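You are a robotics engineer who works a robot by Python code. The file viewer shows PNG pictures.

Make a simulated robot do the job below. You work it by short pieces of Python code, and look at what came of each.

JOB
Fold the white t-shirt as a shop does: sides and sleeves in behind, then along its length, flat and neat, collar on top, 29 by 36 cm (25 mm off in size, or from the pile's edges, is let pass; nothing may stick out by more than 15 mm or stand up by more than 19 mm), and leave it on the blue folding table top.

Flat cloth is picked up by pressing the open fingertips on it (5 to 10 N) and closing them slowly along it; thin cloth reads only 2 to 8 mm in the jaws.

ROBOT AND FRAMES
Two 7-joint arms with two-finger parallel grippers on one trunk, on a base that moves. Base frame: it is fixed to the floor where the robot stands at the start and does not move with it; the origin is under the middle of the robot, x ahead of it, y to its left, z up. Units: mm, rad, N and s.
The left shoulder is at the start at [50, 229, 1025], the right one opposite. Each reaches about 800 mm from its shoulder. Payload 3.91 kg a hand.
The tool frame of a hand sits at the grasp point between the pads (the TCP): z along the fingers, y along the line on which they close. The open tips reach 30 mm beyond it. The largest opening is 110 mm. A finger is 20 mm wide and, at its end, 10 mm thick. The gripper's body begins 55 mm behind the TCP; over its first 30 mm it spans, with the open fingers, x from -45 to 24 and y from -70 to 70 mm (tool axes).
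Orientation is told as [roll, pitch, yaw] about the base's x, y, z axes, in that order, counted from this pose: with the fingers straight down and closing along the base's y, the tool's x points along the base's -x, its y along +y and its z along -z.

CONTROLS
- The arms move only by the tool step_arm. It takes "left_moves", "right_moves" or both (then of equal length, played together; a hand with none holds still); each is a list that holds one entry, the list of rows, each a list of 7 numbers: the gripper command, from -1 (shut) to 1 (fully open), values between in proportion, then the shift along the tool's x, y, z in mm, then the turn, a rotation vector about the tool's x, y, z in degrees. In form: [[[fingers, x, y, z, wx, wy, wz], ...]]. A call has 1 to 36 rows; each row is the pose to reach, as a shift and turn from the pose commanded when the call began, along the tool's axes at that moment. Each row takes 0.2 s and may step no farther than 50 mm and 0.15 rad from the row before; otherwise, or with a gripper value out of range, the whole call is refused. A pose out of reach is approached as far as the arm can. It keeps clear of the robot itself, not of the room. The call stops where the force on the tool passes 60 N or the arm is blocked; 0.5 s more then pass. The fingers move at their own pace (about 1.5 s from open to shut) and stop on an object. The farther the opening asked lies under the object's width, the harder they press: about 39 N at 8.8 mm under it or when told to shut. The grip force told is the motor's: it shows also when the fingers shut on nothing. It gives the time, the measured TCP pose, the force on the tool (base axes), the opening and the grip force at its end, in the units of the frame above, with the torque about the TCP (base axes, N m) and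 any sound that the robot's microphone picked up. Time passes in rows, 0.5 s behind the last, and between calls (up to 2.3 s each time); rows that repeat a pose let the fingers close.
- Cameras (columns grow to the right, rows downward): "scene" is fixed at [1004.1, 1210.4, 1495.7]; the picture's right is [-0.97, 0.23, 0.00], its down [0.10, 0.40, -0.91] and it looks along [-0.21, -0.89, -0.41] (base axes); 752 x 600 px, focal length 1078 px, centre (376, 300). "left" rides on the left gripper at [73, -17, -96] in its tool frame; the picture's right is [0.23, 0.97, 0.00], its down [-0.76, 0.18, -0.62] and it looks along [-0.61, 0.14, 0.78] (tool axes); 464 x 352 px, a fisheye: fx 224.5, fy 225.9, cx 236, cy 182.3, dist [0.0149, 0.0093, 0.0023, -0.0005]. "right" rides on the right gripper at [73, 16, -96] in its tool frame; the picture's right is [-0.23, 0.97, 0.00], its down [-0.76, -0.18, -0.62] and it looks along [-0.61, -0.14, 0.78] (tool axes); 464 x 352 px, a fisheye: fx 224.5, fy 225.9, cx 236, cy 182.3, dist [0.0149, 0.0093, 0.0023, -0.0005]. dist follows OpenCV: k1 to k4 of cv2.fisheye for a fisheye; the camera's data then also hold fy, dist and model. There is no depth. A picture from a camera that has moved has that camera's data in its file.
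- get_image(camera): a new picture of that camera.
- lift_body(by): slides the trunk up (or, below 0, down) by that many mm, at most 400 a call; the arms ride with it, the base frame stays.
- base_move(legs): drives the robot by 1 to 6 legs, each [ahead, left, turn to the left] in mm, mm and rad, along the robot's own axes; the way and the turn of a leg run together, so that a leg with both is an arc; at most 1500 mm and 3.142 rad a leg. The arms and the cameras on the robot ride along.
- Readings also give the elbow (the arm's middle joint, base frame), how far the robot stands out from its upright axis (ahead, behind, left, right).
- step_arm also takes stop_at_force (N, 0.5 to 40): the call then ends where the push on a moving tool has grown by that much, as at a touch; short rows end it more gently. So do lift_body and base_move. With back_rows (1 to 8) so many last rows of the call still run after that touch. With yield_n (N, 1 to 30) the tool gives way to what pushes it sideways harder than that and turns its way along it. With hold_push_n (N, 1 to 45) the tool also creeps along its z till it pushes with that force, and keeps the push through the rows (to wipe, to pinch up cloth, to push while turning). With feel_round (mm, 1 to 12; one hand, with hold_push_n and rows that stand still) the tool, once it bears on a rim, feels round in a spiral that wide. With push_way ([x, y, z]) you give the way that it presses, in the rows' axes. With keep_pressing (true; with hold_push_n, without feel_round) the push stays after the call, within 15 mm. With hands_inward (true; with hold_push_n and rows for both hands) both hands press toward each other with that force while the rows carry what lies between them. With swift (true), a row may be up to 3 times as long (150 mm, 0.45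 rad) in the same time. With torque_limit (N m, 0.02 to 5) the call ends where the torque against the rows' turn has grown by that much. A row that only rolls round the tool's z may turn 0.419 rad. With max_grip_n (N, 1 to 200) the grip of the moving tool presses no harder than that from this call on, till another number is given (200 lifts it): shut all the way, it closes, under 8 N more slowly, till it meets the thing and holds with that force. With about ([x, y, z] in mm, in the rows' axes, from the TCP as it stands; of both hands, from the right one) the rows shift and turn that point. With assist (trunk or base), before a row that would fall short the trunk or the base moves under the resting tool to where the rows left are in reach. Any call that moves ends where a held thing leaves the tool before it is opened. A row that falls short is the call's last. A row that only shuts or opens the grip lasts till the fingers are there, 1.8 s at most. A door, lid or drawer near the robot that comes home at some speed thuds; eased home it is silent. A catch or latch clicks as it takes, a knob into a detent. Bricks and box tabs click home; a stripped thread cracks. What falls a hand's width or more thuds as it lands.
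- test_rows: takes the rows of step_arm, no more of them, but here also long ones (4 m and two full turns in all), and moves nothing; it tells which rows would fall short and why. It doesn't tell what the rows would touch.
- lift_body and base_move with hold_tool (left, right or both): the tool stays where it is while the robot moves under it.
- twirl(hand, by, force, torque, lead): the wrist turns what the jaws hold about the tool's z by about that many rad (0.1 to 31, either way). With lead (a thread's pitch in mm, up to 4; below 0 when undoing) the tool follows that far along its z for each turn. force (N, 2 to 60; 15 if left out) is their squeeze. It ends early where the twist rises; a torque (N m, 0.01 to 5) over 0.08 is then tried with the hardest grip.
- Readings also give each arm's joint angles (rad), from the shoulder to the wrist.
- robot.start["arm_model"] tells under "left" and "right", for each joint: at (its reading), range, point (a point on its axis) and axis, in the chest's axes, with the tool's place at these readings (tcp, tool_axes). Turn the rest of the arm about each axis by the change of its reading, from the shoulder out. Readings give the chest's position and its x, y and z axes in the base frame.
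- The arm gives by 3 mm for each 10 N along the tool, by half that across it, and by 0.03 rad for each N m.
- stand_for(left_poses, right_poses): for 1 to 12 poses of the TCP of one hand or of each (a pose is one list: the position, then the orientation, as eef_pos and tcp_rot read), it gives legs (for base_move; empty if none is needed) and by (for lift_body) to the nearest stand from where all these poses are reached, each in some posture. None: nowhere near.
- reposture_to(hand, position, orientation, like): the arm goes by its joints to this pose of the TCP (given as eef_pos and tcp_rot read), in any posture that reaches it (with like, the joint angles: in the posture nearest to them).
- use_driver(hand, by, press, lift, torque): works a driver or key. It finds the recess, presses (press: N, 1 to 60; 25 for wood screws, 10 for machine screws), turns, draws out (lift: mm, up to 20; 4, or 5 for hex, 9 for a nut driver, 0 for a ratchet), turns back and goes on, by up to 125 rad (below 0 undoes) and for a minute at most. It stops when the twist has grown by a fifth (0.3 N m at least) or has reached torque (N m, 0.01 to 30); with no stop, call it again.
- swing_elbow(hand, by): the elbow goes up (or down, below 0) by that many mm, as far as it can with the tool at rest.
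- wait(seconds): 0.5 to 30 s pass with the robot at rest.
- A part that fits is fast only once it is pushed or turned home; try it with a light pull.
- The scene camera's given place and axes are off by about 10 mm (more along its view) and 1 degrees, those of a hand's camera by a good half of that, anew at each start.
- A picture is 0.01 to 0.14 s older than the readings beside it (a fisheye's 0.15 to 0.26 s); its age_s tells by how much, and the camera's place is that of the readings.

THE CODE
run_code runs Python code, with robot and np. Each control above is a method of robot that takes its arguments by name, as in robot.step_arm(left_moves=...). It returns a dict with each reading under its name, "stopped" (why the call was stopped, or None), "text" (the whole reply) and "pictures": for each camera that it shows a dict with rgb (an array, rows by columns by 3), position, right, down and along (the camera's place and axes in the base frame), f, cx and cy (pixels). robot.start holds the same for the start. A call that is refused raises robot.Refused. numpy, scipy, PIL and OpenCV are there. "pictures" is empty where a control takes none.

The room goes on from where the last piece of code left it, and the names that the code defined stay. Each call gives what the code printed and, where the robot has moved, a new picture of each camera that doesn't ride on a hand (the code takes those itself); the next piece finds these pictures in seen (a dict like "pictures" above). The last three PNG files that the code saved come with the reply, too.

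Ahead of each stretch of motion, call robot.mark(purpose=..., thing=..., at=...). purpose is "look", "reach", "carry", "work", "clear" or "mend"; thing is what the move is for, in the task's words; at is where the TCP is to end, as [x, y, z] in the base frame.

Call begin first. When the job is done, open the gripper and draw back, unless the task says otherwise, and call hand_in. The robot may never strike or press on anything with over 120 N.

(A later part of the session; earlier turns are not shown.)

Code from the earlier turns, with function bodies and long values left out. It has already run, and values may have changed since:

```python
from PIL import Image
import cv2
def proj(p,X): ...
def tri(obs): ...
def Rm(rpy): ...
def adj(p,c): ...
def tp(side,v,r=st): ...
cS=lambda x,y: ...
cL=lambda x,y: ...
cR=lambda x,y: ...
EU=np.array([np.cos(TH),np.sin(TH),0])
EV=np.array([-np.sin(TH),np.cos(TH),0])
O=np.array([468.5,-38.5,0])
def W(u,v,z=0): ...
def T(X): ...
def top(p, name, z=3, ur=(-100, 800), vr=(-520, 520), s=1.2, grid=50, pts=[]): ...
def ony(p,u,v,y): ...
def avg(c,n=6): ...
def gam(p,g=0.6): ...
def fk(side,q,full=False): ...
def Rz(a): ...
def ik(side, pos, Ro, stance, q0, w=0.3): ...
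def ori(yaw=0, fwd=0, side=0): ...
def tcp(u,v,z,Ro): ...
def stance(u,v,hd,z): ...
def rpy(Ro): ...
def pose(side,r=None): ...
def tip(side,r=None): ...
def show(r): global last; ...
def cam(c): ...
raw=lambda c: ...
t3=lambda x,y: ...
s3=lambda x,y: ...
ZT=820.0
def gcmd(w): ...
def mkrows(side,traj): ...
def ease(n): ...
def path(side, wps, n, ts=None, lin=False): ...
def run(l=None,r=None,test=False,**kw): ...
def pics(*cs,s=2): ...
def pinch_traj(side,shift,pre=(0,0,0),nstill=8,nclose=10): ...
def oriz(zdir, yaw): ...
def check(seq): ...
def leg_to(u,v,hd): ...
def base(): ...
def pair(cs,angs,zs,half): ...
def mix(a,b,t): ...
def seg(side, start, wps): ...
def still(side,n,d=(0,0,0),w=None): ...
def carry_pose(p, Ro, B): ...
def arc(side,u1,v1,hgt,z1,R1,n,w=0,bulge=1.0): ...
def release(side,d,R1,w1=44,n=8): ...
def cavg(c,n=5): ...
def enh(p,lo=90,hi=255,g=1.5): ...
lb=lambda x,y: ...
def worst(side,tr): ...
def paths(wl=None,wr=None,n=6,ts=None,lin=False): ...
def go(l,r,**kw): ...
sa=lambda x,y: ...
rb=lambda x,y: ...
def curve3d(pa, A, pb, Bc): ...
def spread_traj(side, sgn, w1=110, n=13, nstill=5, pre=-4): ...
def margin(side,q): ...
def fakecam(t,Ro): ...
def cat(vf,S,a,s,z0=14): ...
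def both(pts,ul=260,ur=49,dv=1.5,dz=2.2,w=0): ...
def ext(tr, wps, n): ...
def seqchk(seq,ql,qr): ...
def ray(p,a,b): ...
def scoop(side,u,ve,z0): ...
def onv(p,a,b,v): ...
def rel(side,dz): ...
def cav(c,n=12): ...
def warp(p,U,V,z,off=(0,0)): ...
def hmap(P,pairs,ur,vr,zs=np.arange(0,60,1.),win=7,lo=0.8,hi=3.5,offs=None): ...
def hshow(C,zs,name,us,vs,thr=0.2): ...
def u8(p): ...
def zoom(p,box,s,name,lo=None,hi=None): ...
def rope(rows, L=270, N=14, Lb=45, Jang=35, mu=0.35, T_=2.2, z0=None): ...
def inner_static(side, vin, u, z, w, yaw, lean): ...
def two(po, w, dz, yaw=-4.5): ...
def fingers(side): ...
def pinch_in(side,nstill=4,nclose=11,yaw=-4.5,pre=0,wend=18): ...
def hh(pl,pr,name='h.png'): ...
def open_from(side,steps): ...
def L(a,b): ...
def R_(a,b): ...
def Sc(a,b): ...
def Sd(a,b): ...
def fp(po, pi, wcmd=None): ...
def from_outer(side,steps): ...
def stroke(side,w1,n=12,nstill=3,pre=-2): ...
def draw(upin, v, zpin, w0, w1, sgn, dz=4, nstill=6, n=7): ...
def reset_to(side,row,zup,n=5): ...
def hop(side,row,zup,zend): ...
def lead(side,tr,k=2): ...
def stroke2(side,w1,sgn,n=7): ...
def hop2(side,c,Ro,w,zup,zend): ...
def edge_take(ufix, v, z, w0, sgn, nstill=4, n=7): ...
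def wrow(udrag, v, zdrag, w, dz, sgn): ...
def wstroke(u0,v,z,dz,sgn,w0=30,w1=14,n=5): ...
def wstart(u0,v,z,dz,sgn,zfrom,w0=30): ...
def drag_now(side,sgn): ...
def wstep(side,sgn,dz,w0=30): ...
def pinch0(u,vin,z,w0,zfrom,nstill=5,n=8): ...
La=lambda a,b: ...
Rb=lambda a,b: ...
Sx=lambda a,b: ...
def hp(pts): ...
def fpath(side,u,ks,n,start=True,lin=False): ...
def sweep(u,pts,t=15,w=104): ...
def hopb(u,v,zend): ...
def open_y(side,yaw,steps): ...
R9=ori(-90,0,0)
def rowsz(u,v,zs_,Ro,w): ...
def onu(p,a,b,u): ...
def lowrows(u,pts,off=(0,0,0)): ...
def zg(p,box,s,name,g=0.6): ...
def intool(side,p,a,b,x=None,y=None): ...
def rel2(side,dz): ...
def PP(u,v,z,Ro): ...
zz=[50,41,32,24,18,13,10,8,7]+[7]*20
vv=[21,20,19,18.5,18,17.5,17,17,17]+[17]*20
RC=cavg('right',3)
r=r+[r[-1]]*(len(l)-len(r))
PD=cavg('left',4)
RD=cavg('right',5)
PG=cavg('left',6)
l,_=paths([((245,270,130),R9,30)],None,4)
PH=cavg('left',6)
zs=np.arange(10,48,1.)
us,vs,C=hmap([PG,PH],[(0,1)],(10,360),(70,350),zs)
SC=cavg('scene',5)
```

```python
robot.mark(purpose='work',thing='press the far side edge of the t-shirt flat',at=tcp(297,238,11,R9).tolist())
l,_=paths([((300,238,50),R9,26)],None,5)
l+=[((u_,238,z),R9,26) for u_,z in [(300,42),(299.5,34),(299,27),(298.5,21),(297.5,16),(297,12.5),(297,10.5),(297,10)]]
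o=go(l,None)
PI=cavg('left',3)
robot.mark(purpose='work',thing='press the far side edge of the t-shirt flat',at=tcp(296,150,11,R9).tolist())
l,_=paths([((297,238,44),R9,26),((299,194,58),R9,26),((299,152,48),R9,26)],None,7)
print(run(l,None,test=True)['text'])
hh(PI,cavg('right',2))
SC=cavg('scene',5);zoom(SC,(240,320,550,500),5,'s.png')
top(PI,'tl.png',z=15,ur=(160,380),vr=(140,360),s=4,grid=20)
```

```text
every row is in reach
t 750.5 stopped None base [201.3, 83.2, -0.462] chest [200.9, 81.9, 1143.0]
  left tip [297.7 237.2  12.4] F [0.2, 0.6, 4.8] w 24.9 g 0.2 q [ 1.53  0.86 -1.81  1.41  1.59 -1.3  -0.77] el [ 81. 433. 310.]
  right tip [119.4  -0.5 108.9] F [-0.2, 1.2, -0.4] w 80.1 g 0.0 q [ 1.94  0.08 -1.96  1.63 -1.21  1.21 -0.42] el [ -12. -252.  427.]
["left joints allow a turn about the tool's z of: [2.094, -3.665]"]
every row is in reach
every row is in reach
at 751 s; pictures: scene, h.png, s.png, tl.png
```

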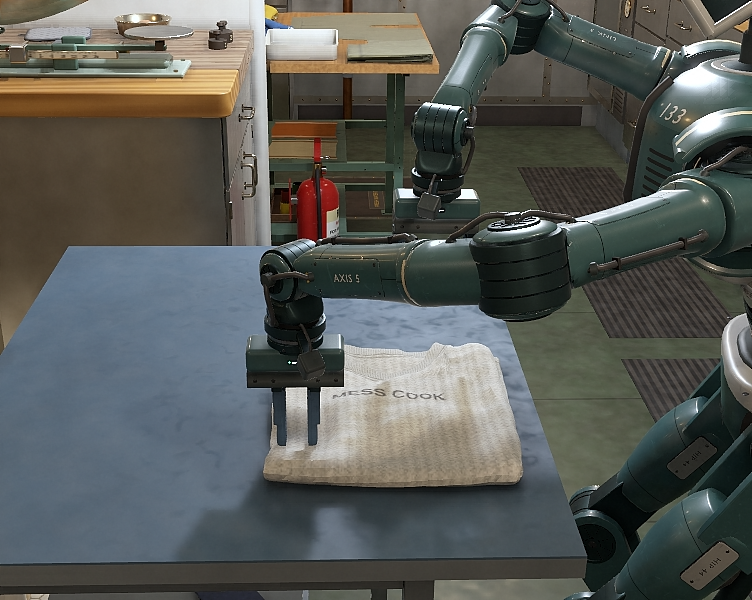

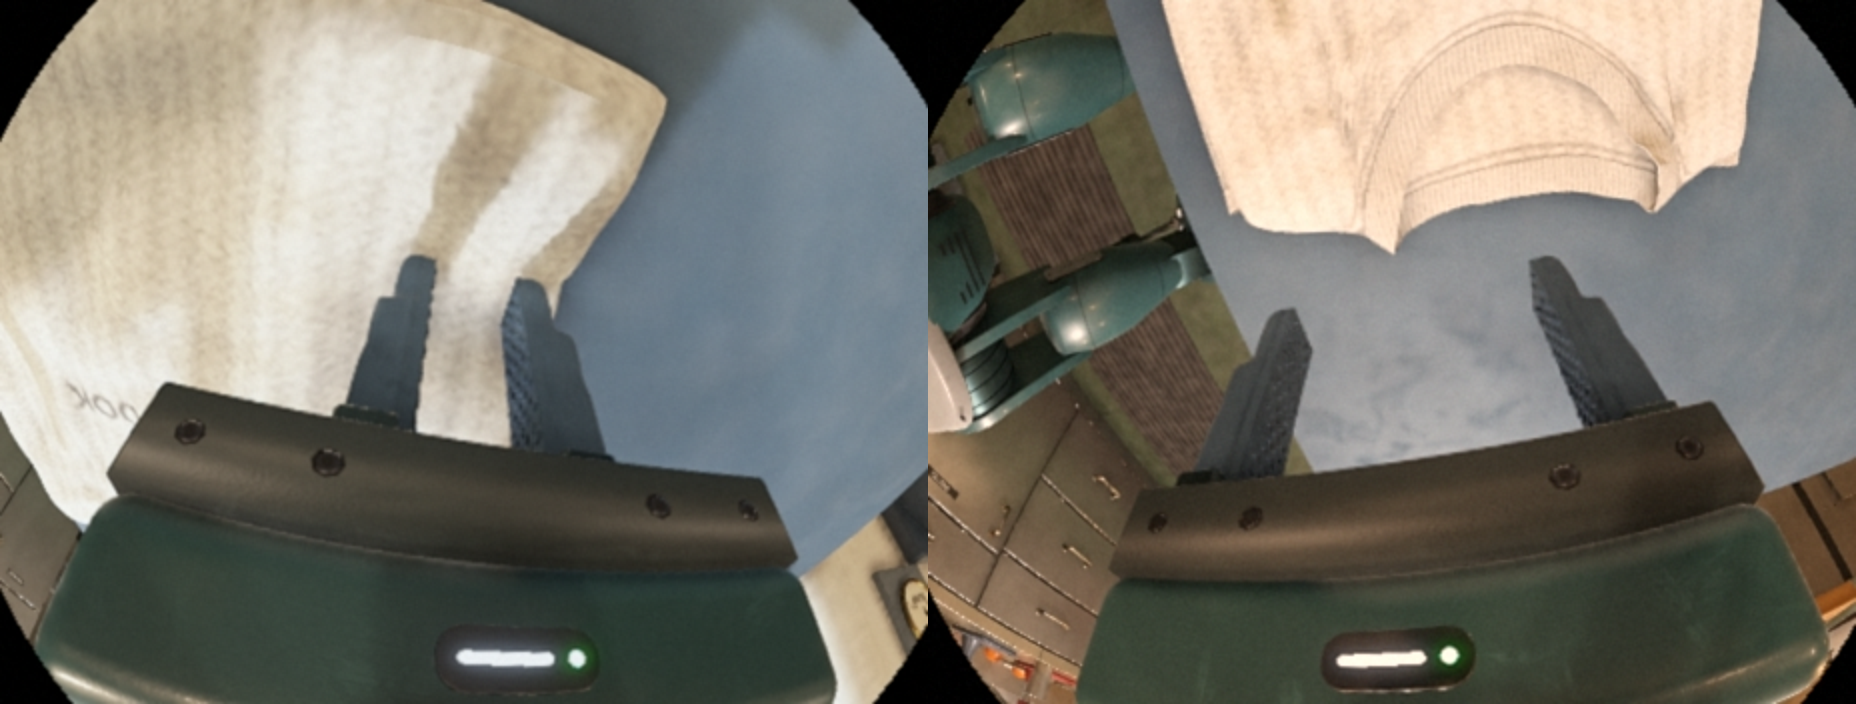

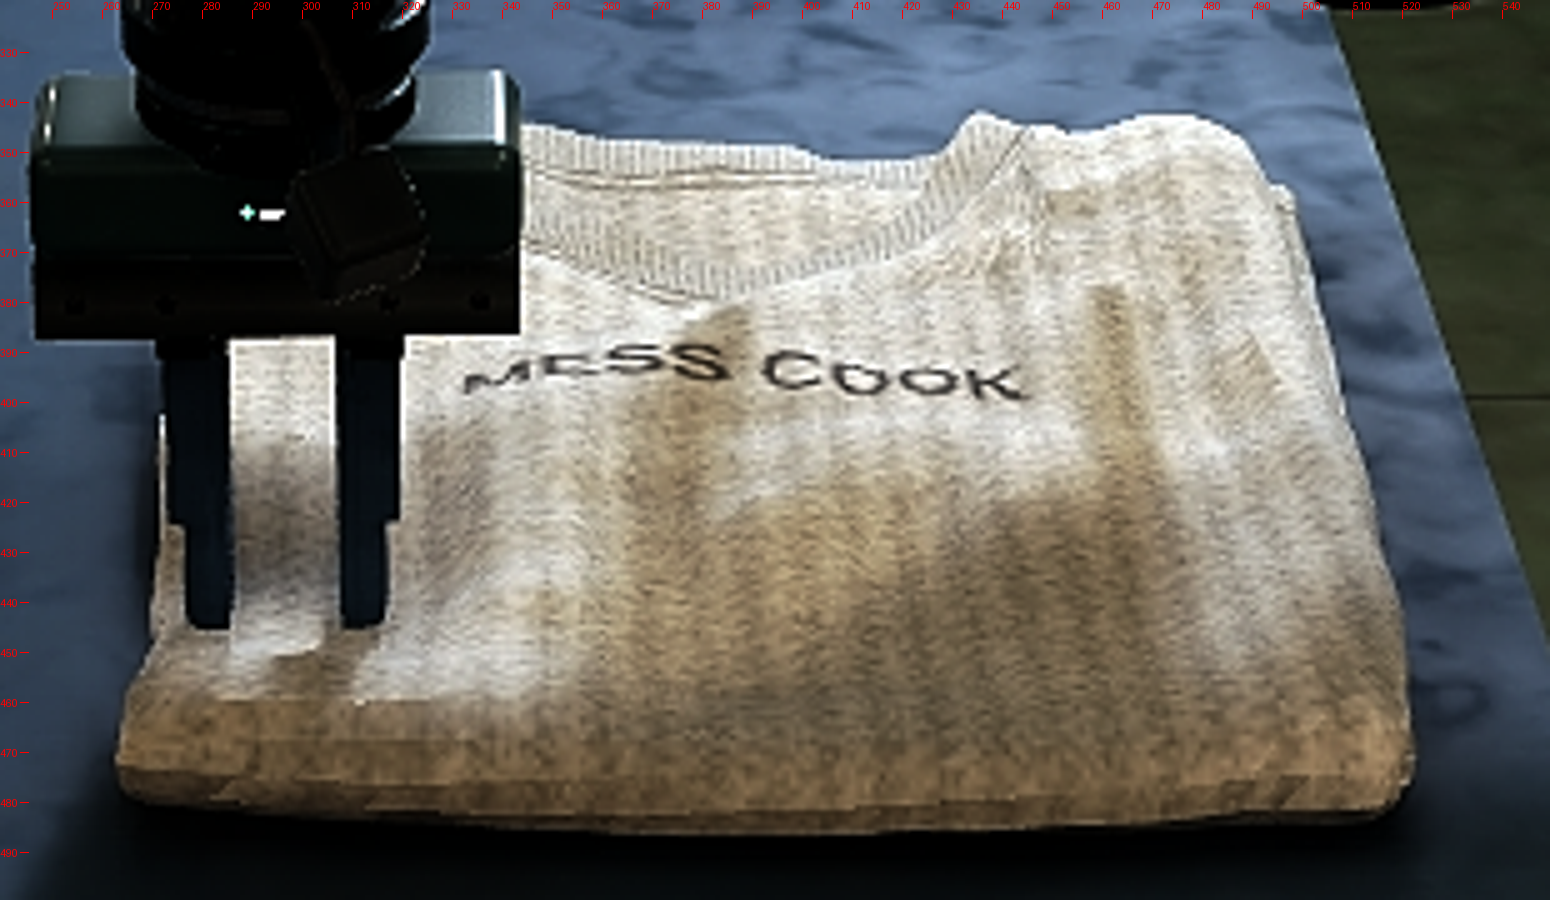

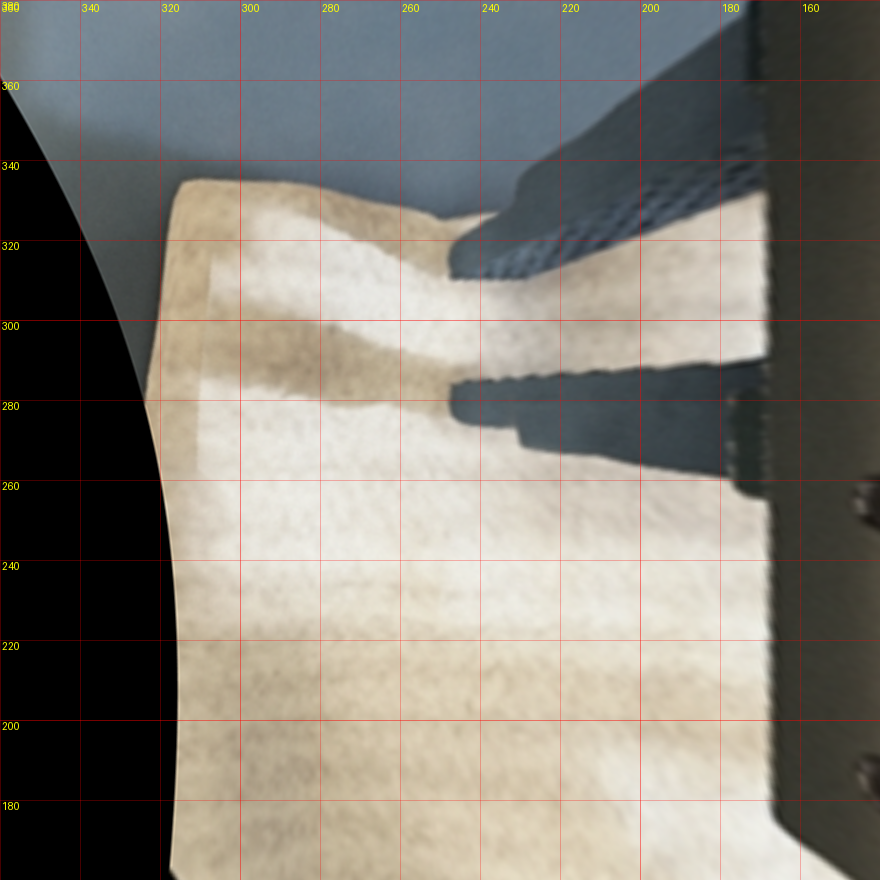

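```python
robot.mark(purpose='work',thing='press the far side edge of the t-shirt flat',at=tcp(296,146,11,R9).tolist())
l,_=paths([((297,238,44),R9,26),((299,194,58),R9,26),((299,148,48),R9,26)],None,7)
l+=[((u_,v_,z),R9,26) for u_,v_,z in [(299,147.5,41),(298.5,147,34),(298,147,27),(297.5,146.5,21),(296.5,146,16),(296,146,13),(296,146,11.5),(296,146,11)]]
o=go(l,None)
PI=cavg('left',3);RE=cavg('right',4)
hh(PI,RE)
SC=cavg('scene',5);zoom(SC,(240,320,550,500),5,'s.png')
top(RE,'tr.png',z=18,ur=(0,360),vr=(-60,200),s=3,grid=20)
```

```text
every row is in reach
t 753.6 stopped None base [201.3, 83.2, -0.462] chest [200.7, 82.1, 1144.6]
  left tip [295.8 146.   12. ] F [1.4, 0.7, 5.9] w 24.9 g 0.0 q [ 1.51  0.64 -1.78  1.34  1.57 -1.32 -0.62] el [110. 371. 305.]
  right tip [119.4  -0.5 108.8] F [-0.4, 1.2, -0.5] w 80.1 g 0.0 q [ 1.94  0.08 -1.97  1.63 -1.21  1.21 -0.41] el [ -12. -252.  428.]
["left joints allow a turn about the tool's z of: [2.269, -3.491]"]
at 757 s; pictures: scene, h.png, s.png, tr.png
```

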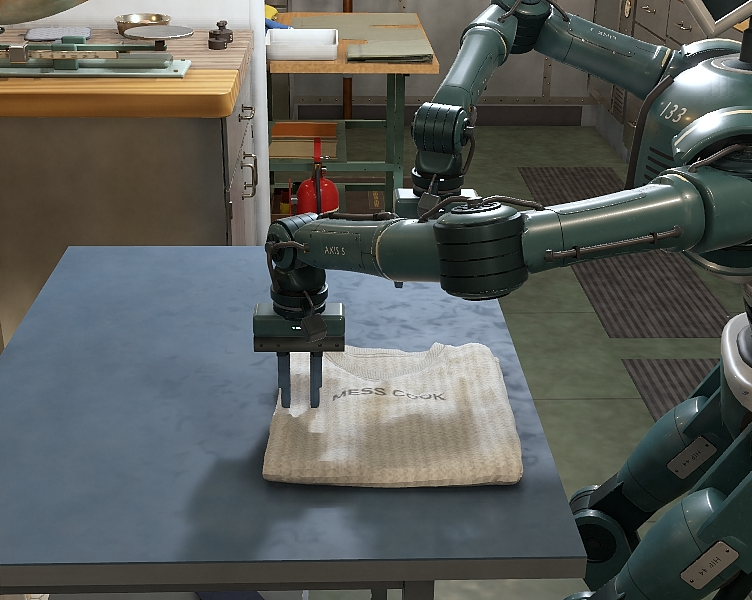

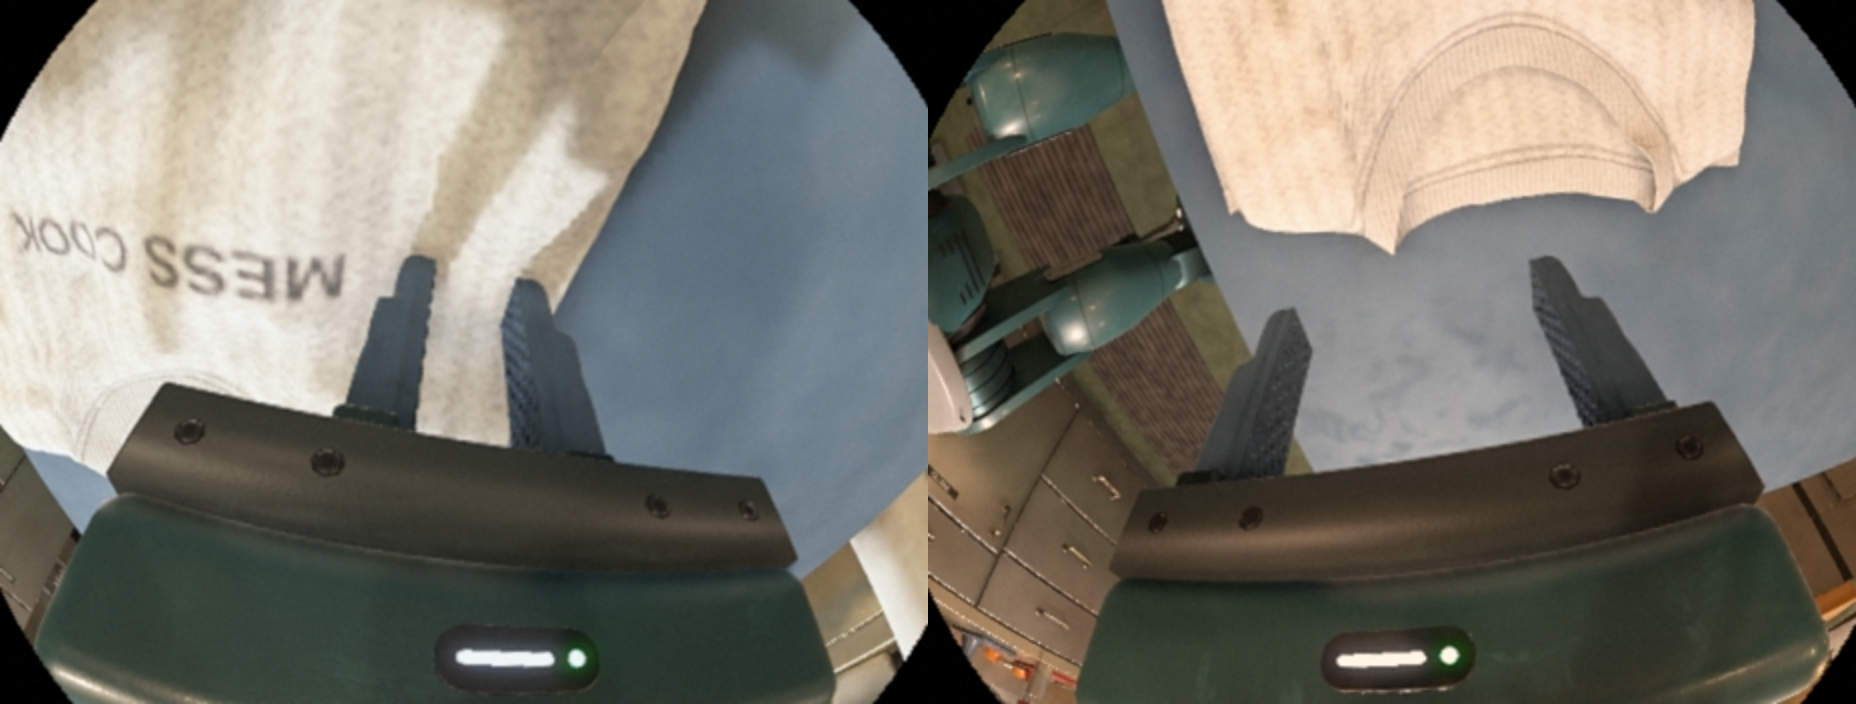

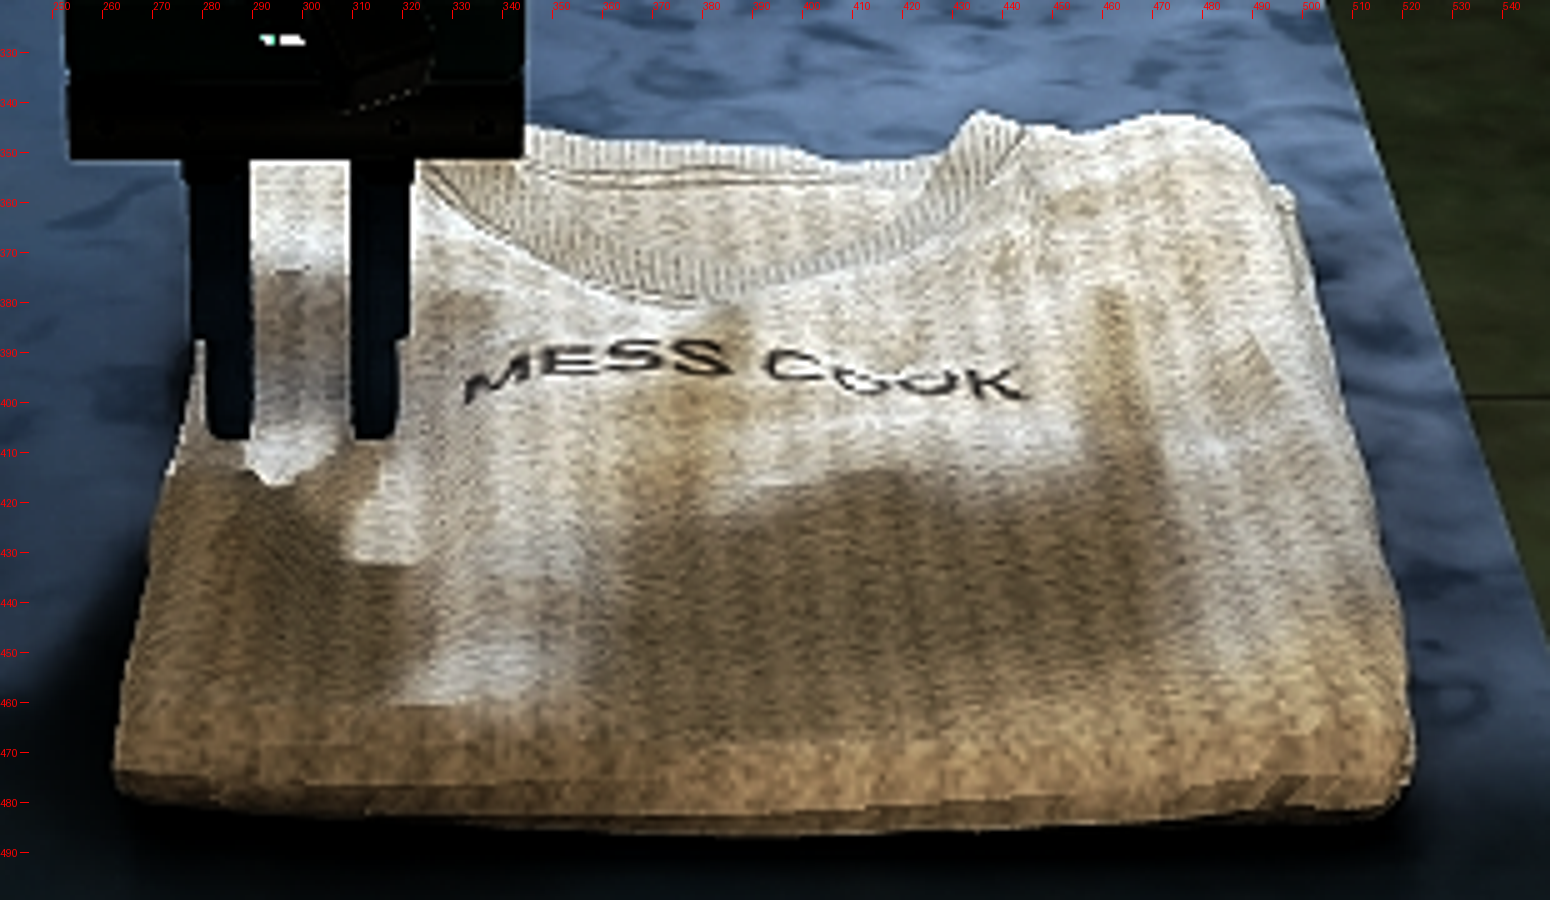

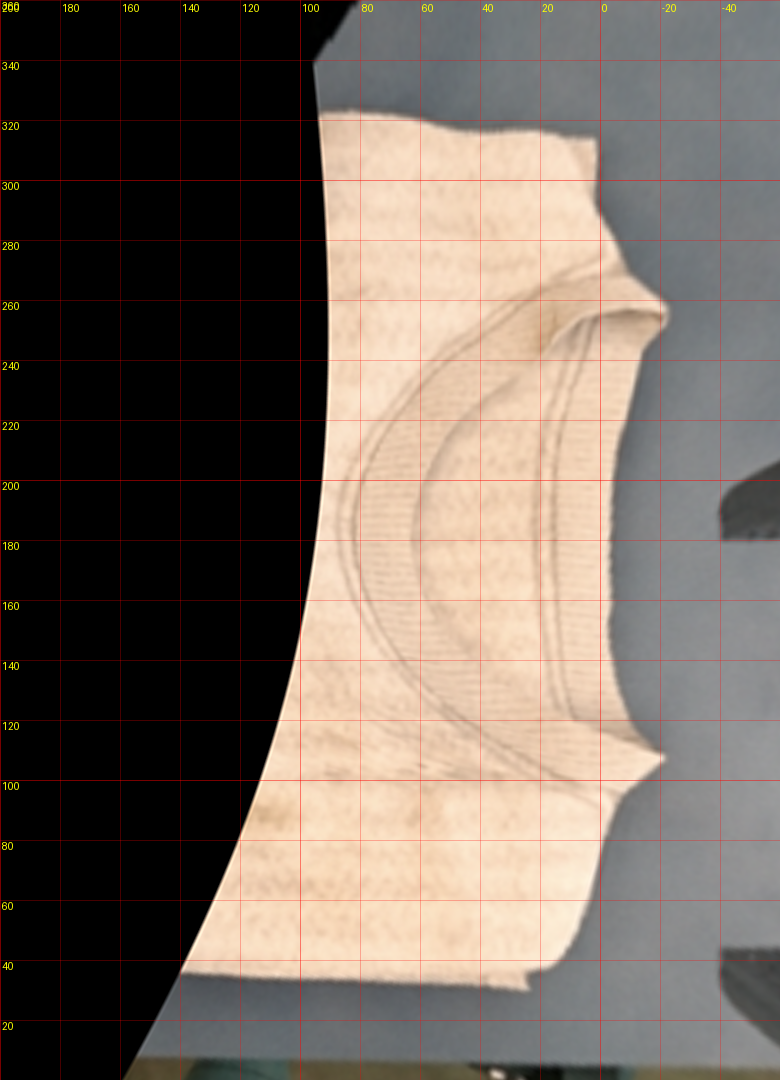

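```python
robot.mark(purpose='clear',thing='the folded t-shirt',at=tcp(255,225,215,R9).tolist())
l,_=paths([((296,146,52),R9,26),((255,225,215),R9,100)],None,8)
o=go(l,None)
RF=cavg('right',6);PJ=cavg('left',6)
robot.mark(purpose='clear',thing='the folded t-shirt',at=tcp(150,240,230,R9).tolist())
l,r=paths([((150,240,230),R9,108)],[((45,-25,130),R9,108)],5)
o=go(l,r)
RG=cavg('right',6);PK=cavg('left',6)
hh(PK,RG)
zs=np.arange(4,46,1.)
us,vs,C=hmap([RF,RG],[(0,1)],(10,340),(-40,130),zs,win=5)
Z,q=hshow(C[:,0],zs,'z.png',us,vs)
SC=cavg('scene',6);zoom(SC,(240,320,550,500),5,'s.png')
```

```text
every row is in reach
t 759.4 stopped None base [201.3, 83.2, -0.462] chest [200.9, 82.0, 1143.5]
  left tip [254.7 224.9 212.2] F [-0.4, 0.2, -0.2] w 100.2 g 0.0 q [ 1.88  0.92 -1.66  1.6   1.76 -1.72 -0.64] el [ 62. 450. 384.]
  right tip [119.7  -0.5 108.9] F [-0.3, 1.1, -0.4] w 80.1 g 0.0 q [ 1.94  0.08 -1.96  1.63 -1.21  1.21 -0.42] el [ -12. -252.  428.]
["left joints allow a turn about the tool's z of: [2.269, -3.665]"]
every row is in reach
t 760.8 stopped None base [201.3, 83.2, -0.462] chest [200.9, 82.0, 1143.3]
  left tip [150.5 240.1 230.2] F [0.2, 0.2, 0.0] w 107.2 g 0.0 q [ 1.98  1.13 -1.62  2.02  1.87 -1.78 -0.41] el [ 17. 500. 383.]
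  right tip [ 44.7 -24.8 130.4] F [-0.3, 1.4, -0.4] w 108.1 g 0.1 q [ 2.05  0.23 -1.94  1.97 -1.22  1.19 -0.24] el [ -40. -292.  457.]
["left joints allow a turn about the tool's z of: [2.618, -3.491]", "right joints allow a turn about the tool's z of: [4.014, -2.793]"]
at 761 s; pictures: scene, h.png, z.png, s.png
```

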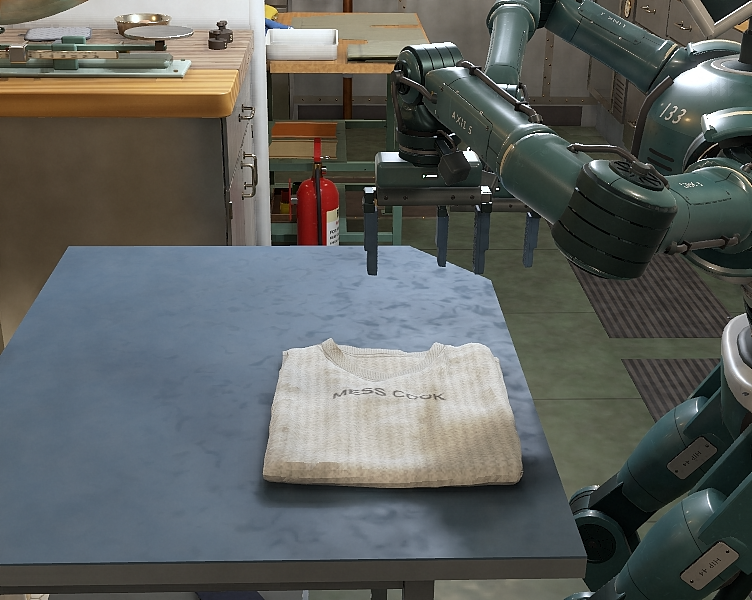

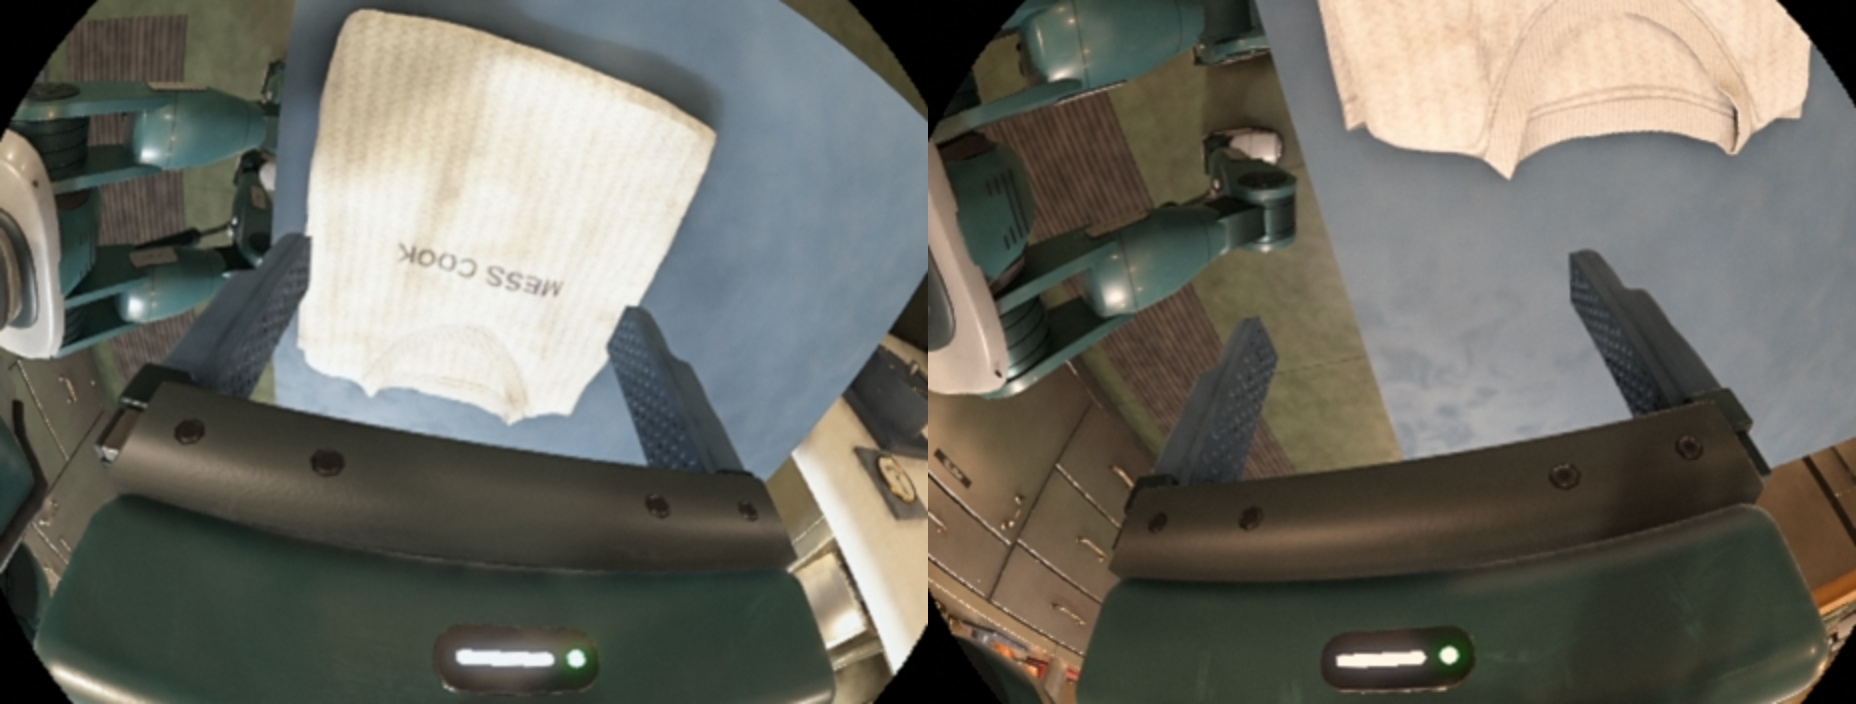

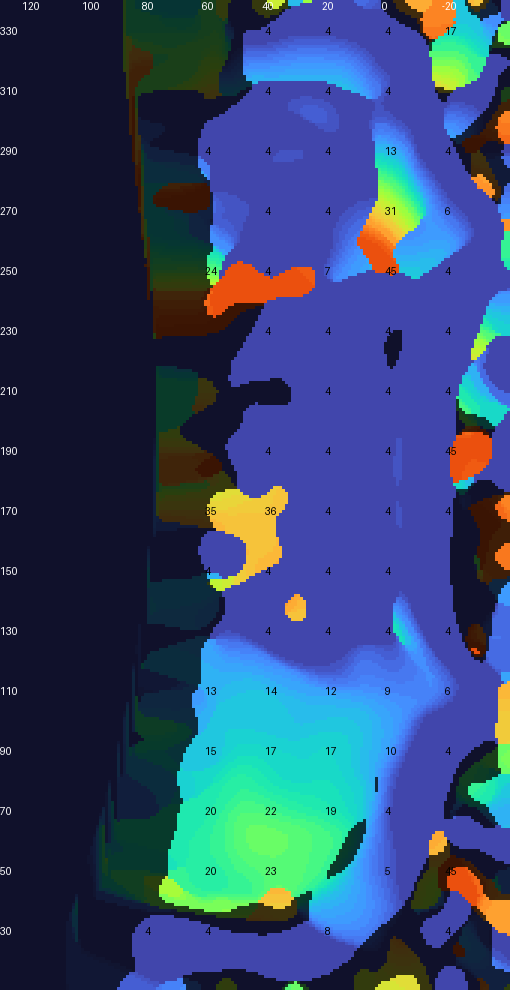

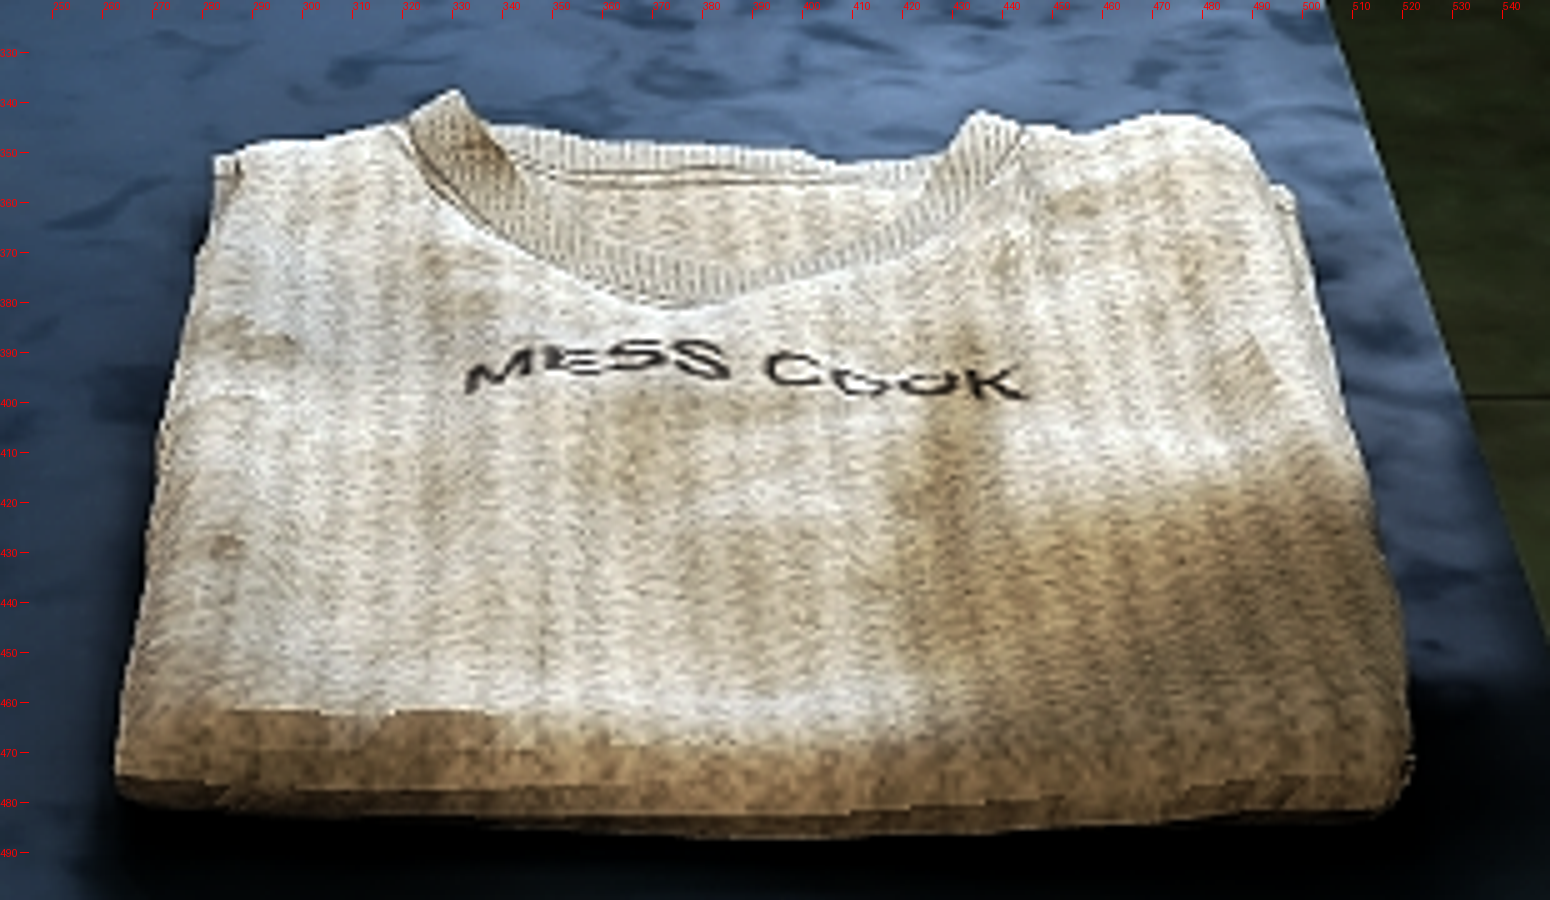

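```python
top(PK,'tl.png',z=16,ur=(-10,380),vr=(-60,380),s=2.5,grid=20)
zs=np.arange(4,48,1.)
us,vs,C=hmap([PJ,PK],[(0,1)],(10,350),(-40,350),zs,win=8)
Z,q=hshow(C[:,0],zs,'z.png',us,vs)
a=Image.new('RGB',(1400,1000))
zoom(PK,(140,150,310,225),8,'a.png');a.paste(Image.open('a.png'),(0,0))
zoom(RG,(200,20,450,100),5,'a.png');a.paste(Image.open('a.png'),(0,600));a.save('a.png')
```

```text
at 761 s; pictures: tl.png, z.png, a.png
```

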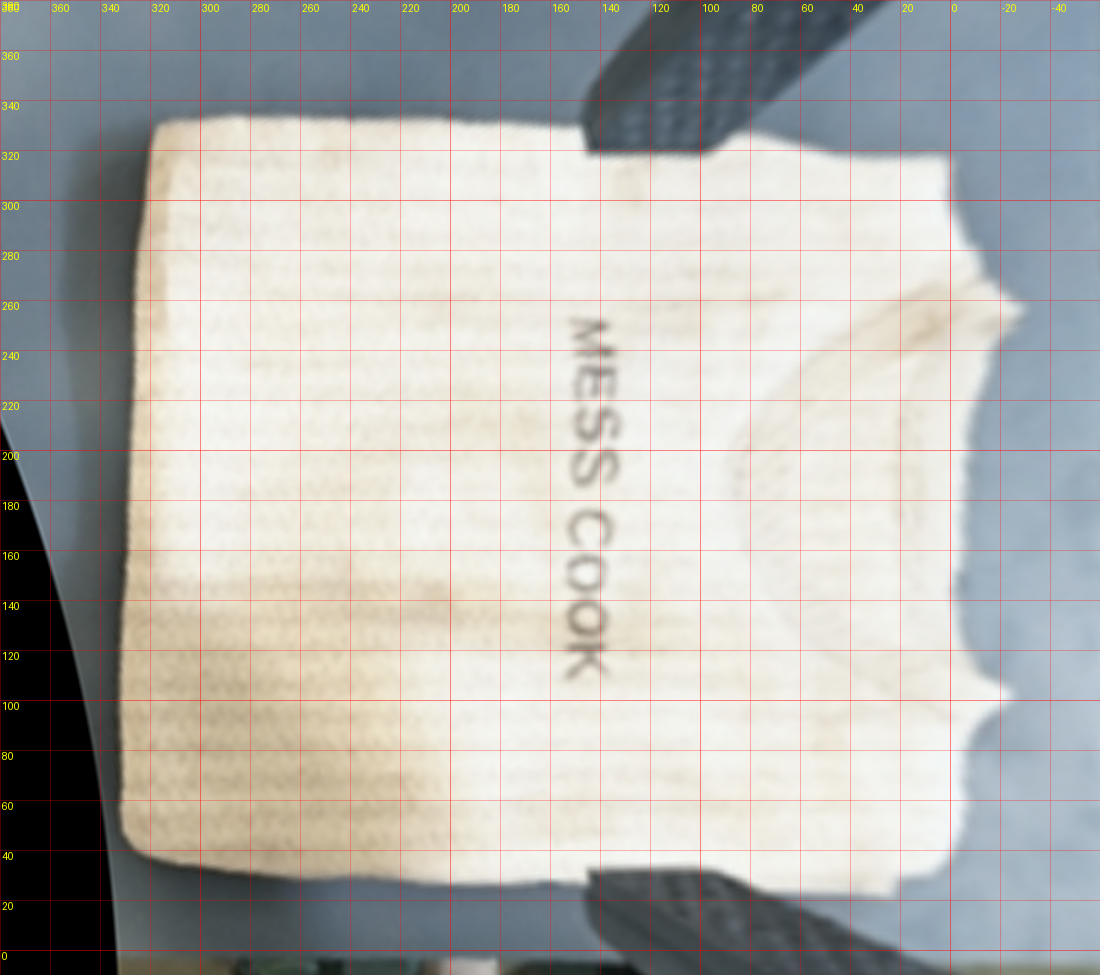

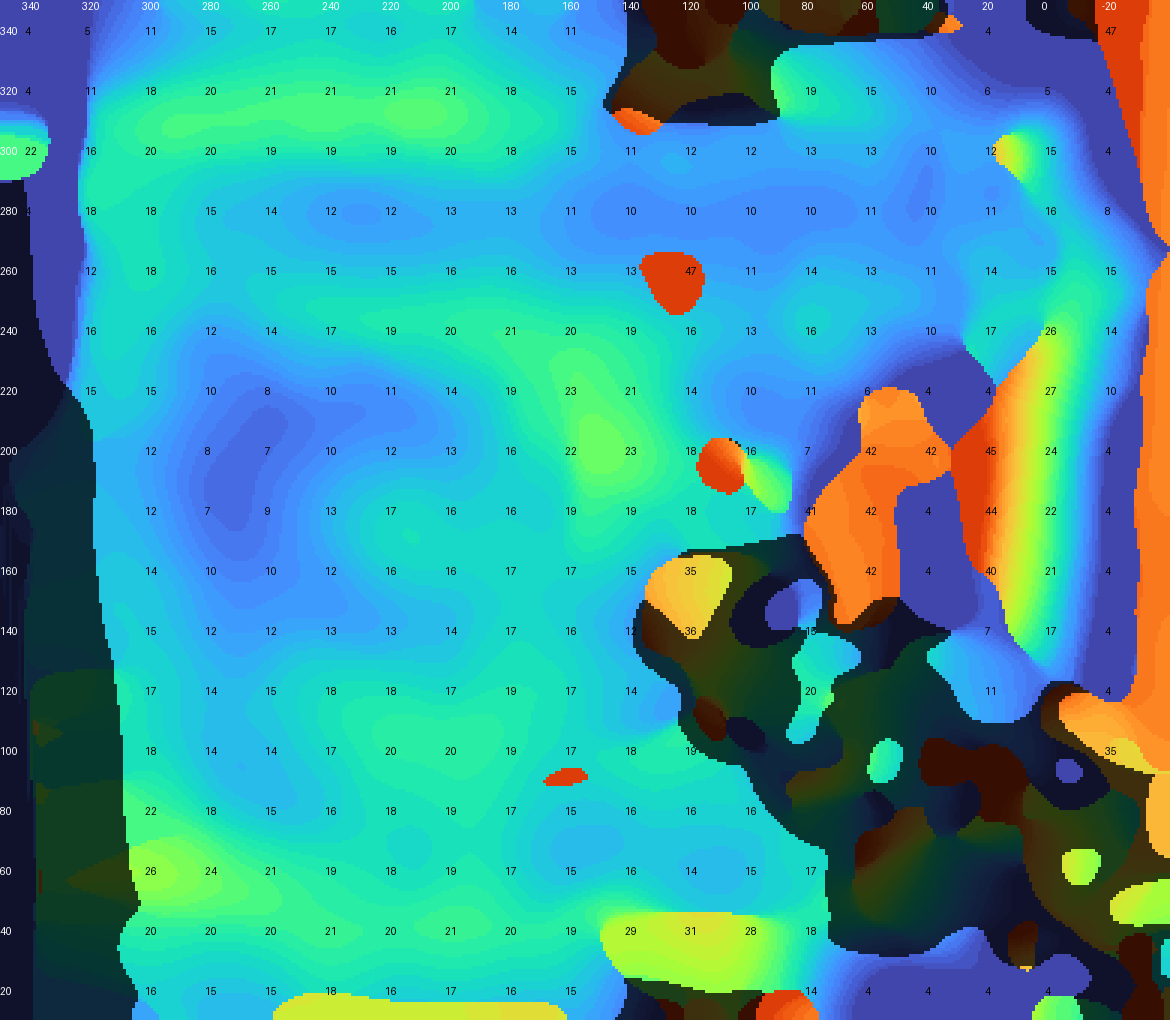

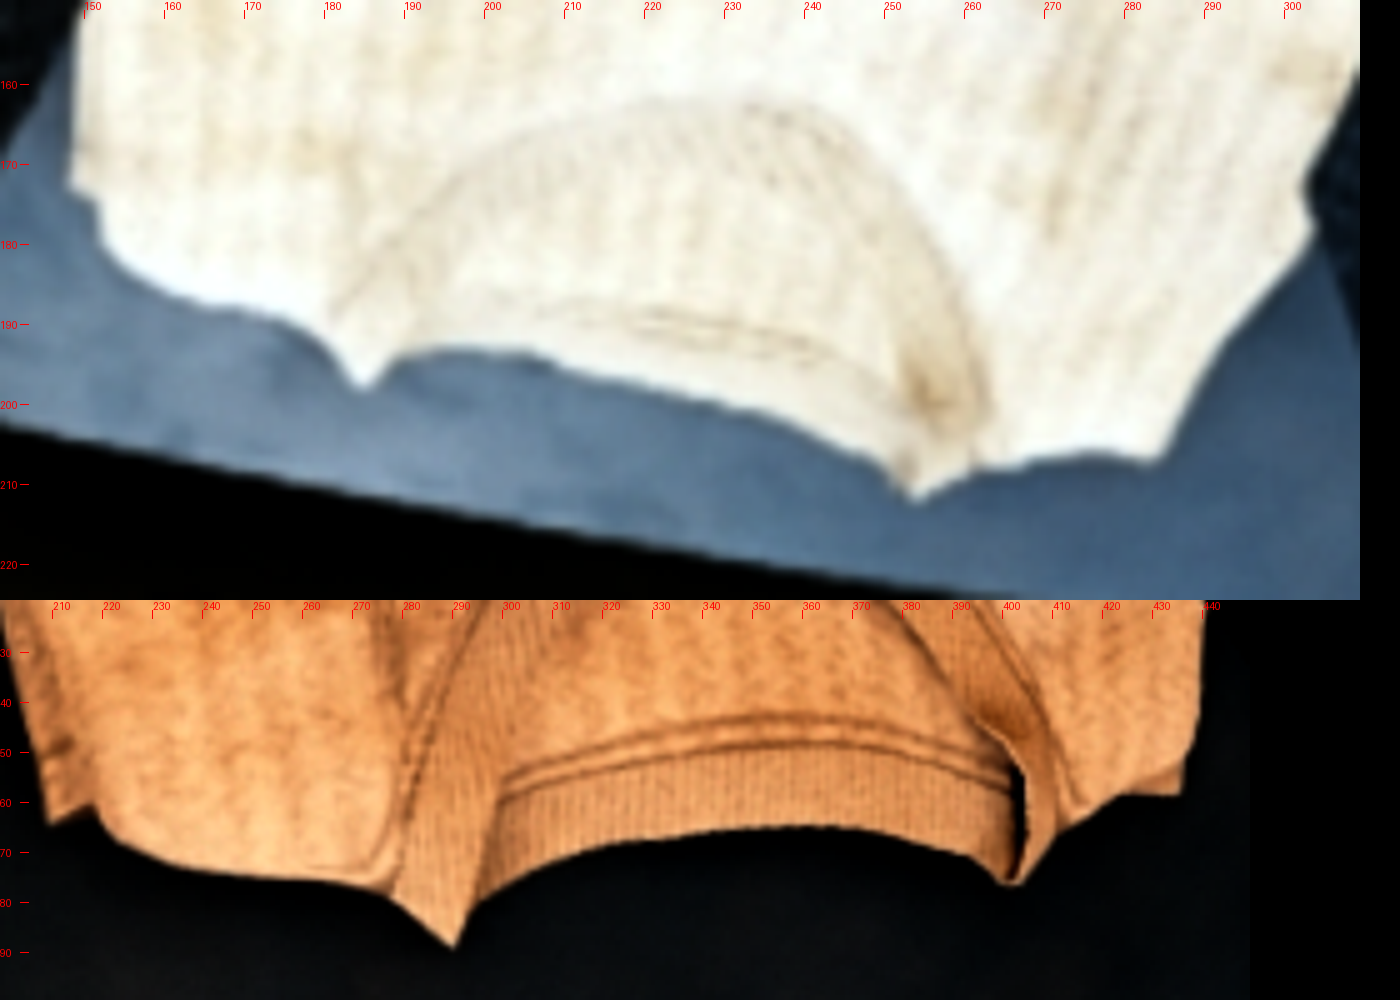

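```python
pts={'near tip':[(SC,435.5,341.8),(PK,184.8,197.8),(RG,290.3,88.8)],
'far tip':[(SC,330.5,337.5),(PK,254,211.8),(RG,403.5,76.3)],
'hem near':[(SC,497.3,357),(PK,148.5,172.8),(RG,209.2,64.3)],
'hem far':[(SC,282.7,350.8),(PK,284.2,206.8),(RG,435.5,58.2)]}
for k,ob in pts.items():
    X,res=tri(ob);print(k,T(X).round(1),res,'| L+R',T(tri(ob[1:])[0]).round(1),'| S+R',T(tri([ob[0],ob[2]])[0]).round(1))
# visual hull from silhouettes
def mask(p,kind):
    a=p['rgb'].astype('f4');return cv2.GaussianBlur(a[...,0]-a[...,2]*(0.95 if kind!='s' else 0.9),(0,0),0.5)
us=np.arange(360,0,-1.);vs=np.arange(360,-50,-1.);V,U=np.meshgrid(vs,us)
def sil(p,z):
    X=O+U[...,None]*EU+V[...,None]*EV+np.array([0,0,ZT+z]);a,b=proj(p,X)
    im=cv2.remap(p['rgb'],a.astype('f4'),b.astype('f4'),cv2.INTER_LINEAR).astype('f4');return im
for nm,p,th in [('PK',PK,165),('PJ',PJ,165)]:
    for z in (10,16,22):
        im=sil(p,z);m=((im[...,0]>th)&(im[...,0]>im[...,2]*0.97)).astype('u1')
        n,lab,st,_=cv2.connectedComponentsWithStats(m);m=lab==1+np.argmax(st[1:,4])
        P_=np.c_[U[m],V[m]].astype('f4');rc=cv2.minAreaRect(P_);print(nm,z,np.round(rc[0]),np.round(rc[1]),round(rc[2],1))
top(SC,'t.png',z=16,ur=(-10,380),vr=(-60,380),s=2.5,grid=20)
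```

```text
near tip [104.8 -26.3  12.6] [(np.float64(2.2), np.float64(-0.2)), (np.float64(1.3), np.float64(-0.1)), (np.float64(0.5), np.float64(0.4))] | L+R [103.1 -24.3  16.1] | S+R [106.3 -26.6  11.7]
far tip [254.7 -24.3  20.1] [(np.float64(1.0), np.float64(1.2)), (np.float64(-0.1), np.float64(0.1)), (np.float64(1.6), np.float64(0.7))] | L+R [254.4 -24.3  18.5] | S+R [254.6 -24.3  20.2]
hem near [23.8 20.7 11.6] [(np.float64(2.1), np.float64(-0.4)), (np.float64(1.3), np.float64(0.2)), (np.float64(0.2), np.float64(-0.2))] | L+R [22.5 20.8 12.1] | S+R [25.  20.2 11. ]
hem far [320.5  -3.9   9.7] [(np.float64(1.5), np.float64(1.7)), (np.float64(0.2), np.float64(0.1)), (np.float64(1.7), np.float64(1.0))] | L+R [319.5  -3.6   8.5] | S+R [320.7  -4.    9.8]
PK 10 [178. 150.] [359. 310.] 88.1
PK 16 [178. 153.] [352. 305.] 87.9
PK 22 [177. 155.] [346. 300.] 87.8
PJ 10 [176. 147.] [360. 310.] 88.4
PJ 16 [178. 150.] [353. 305.] 88.4
PJ 22 [179. 153.] [347. 299.] 88.3
at 761 s; pictures: t.png
```

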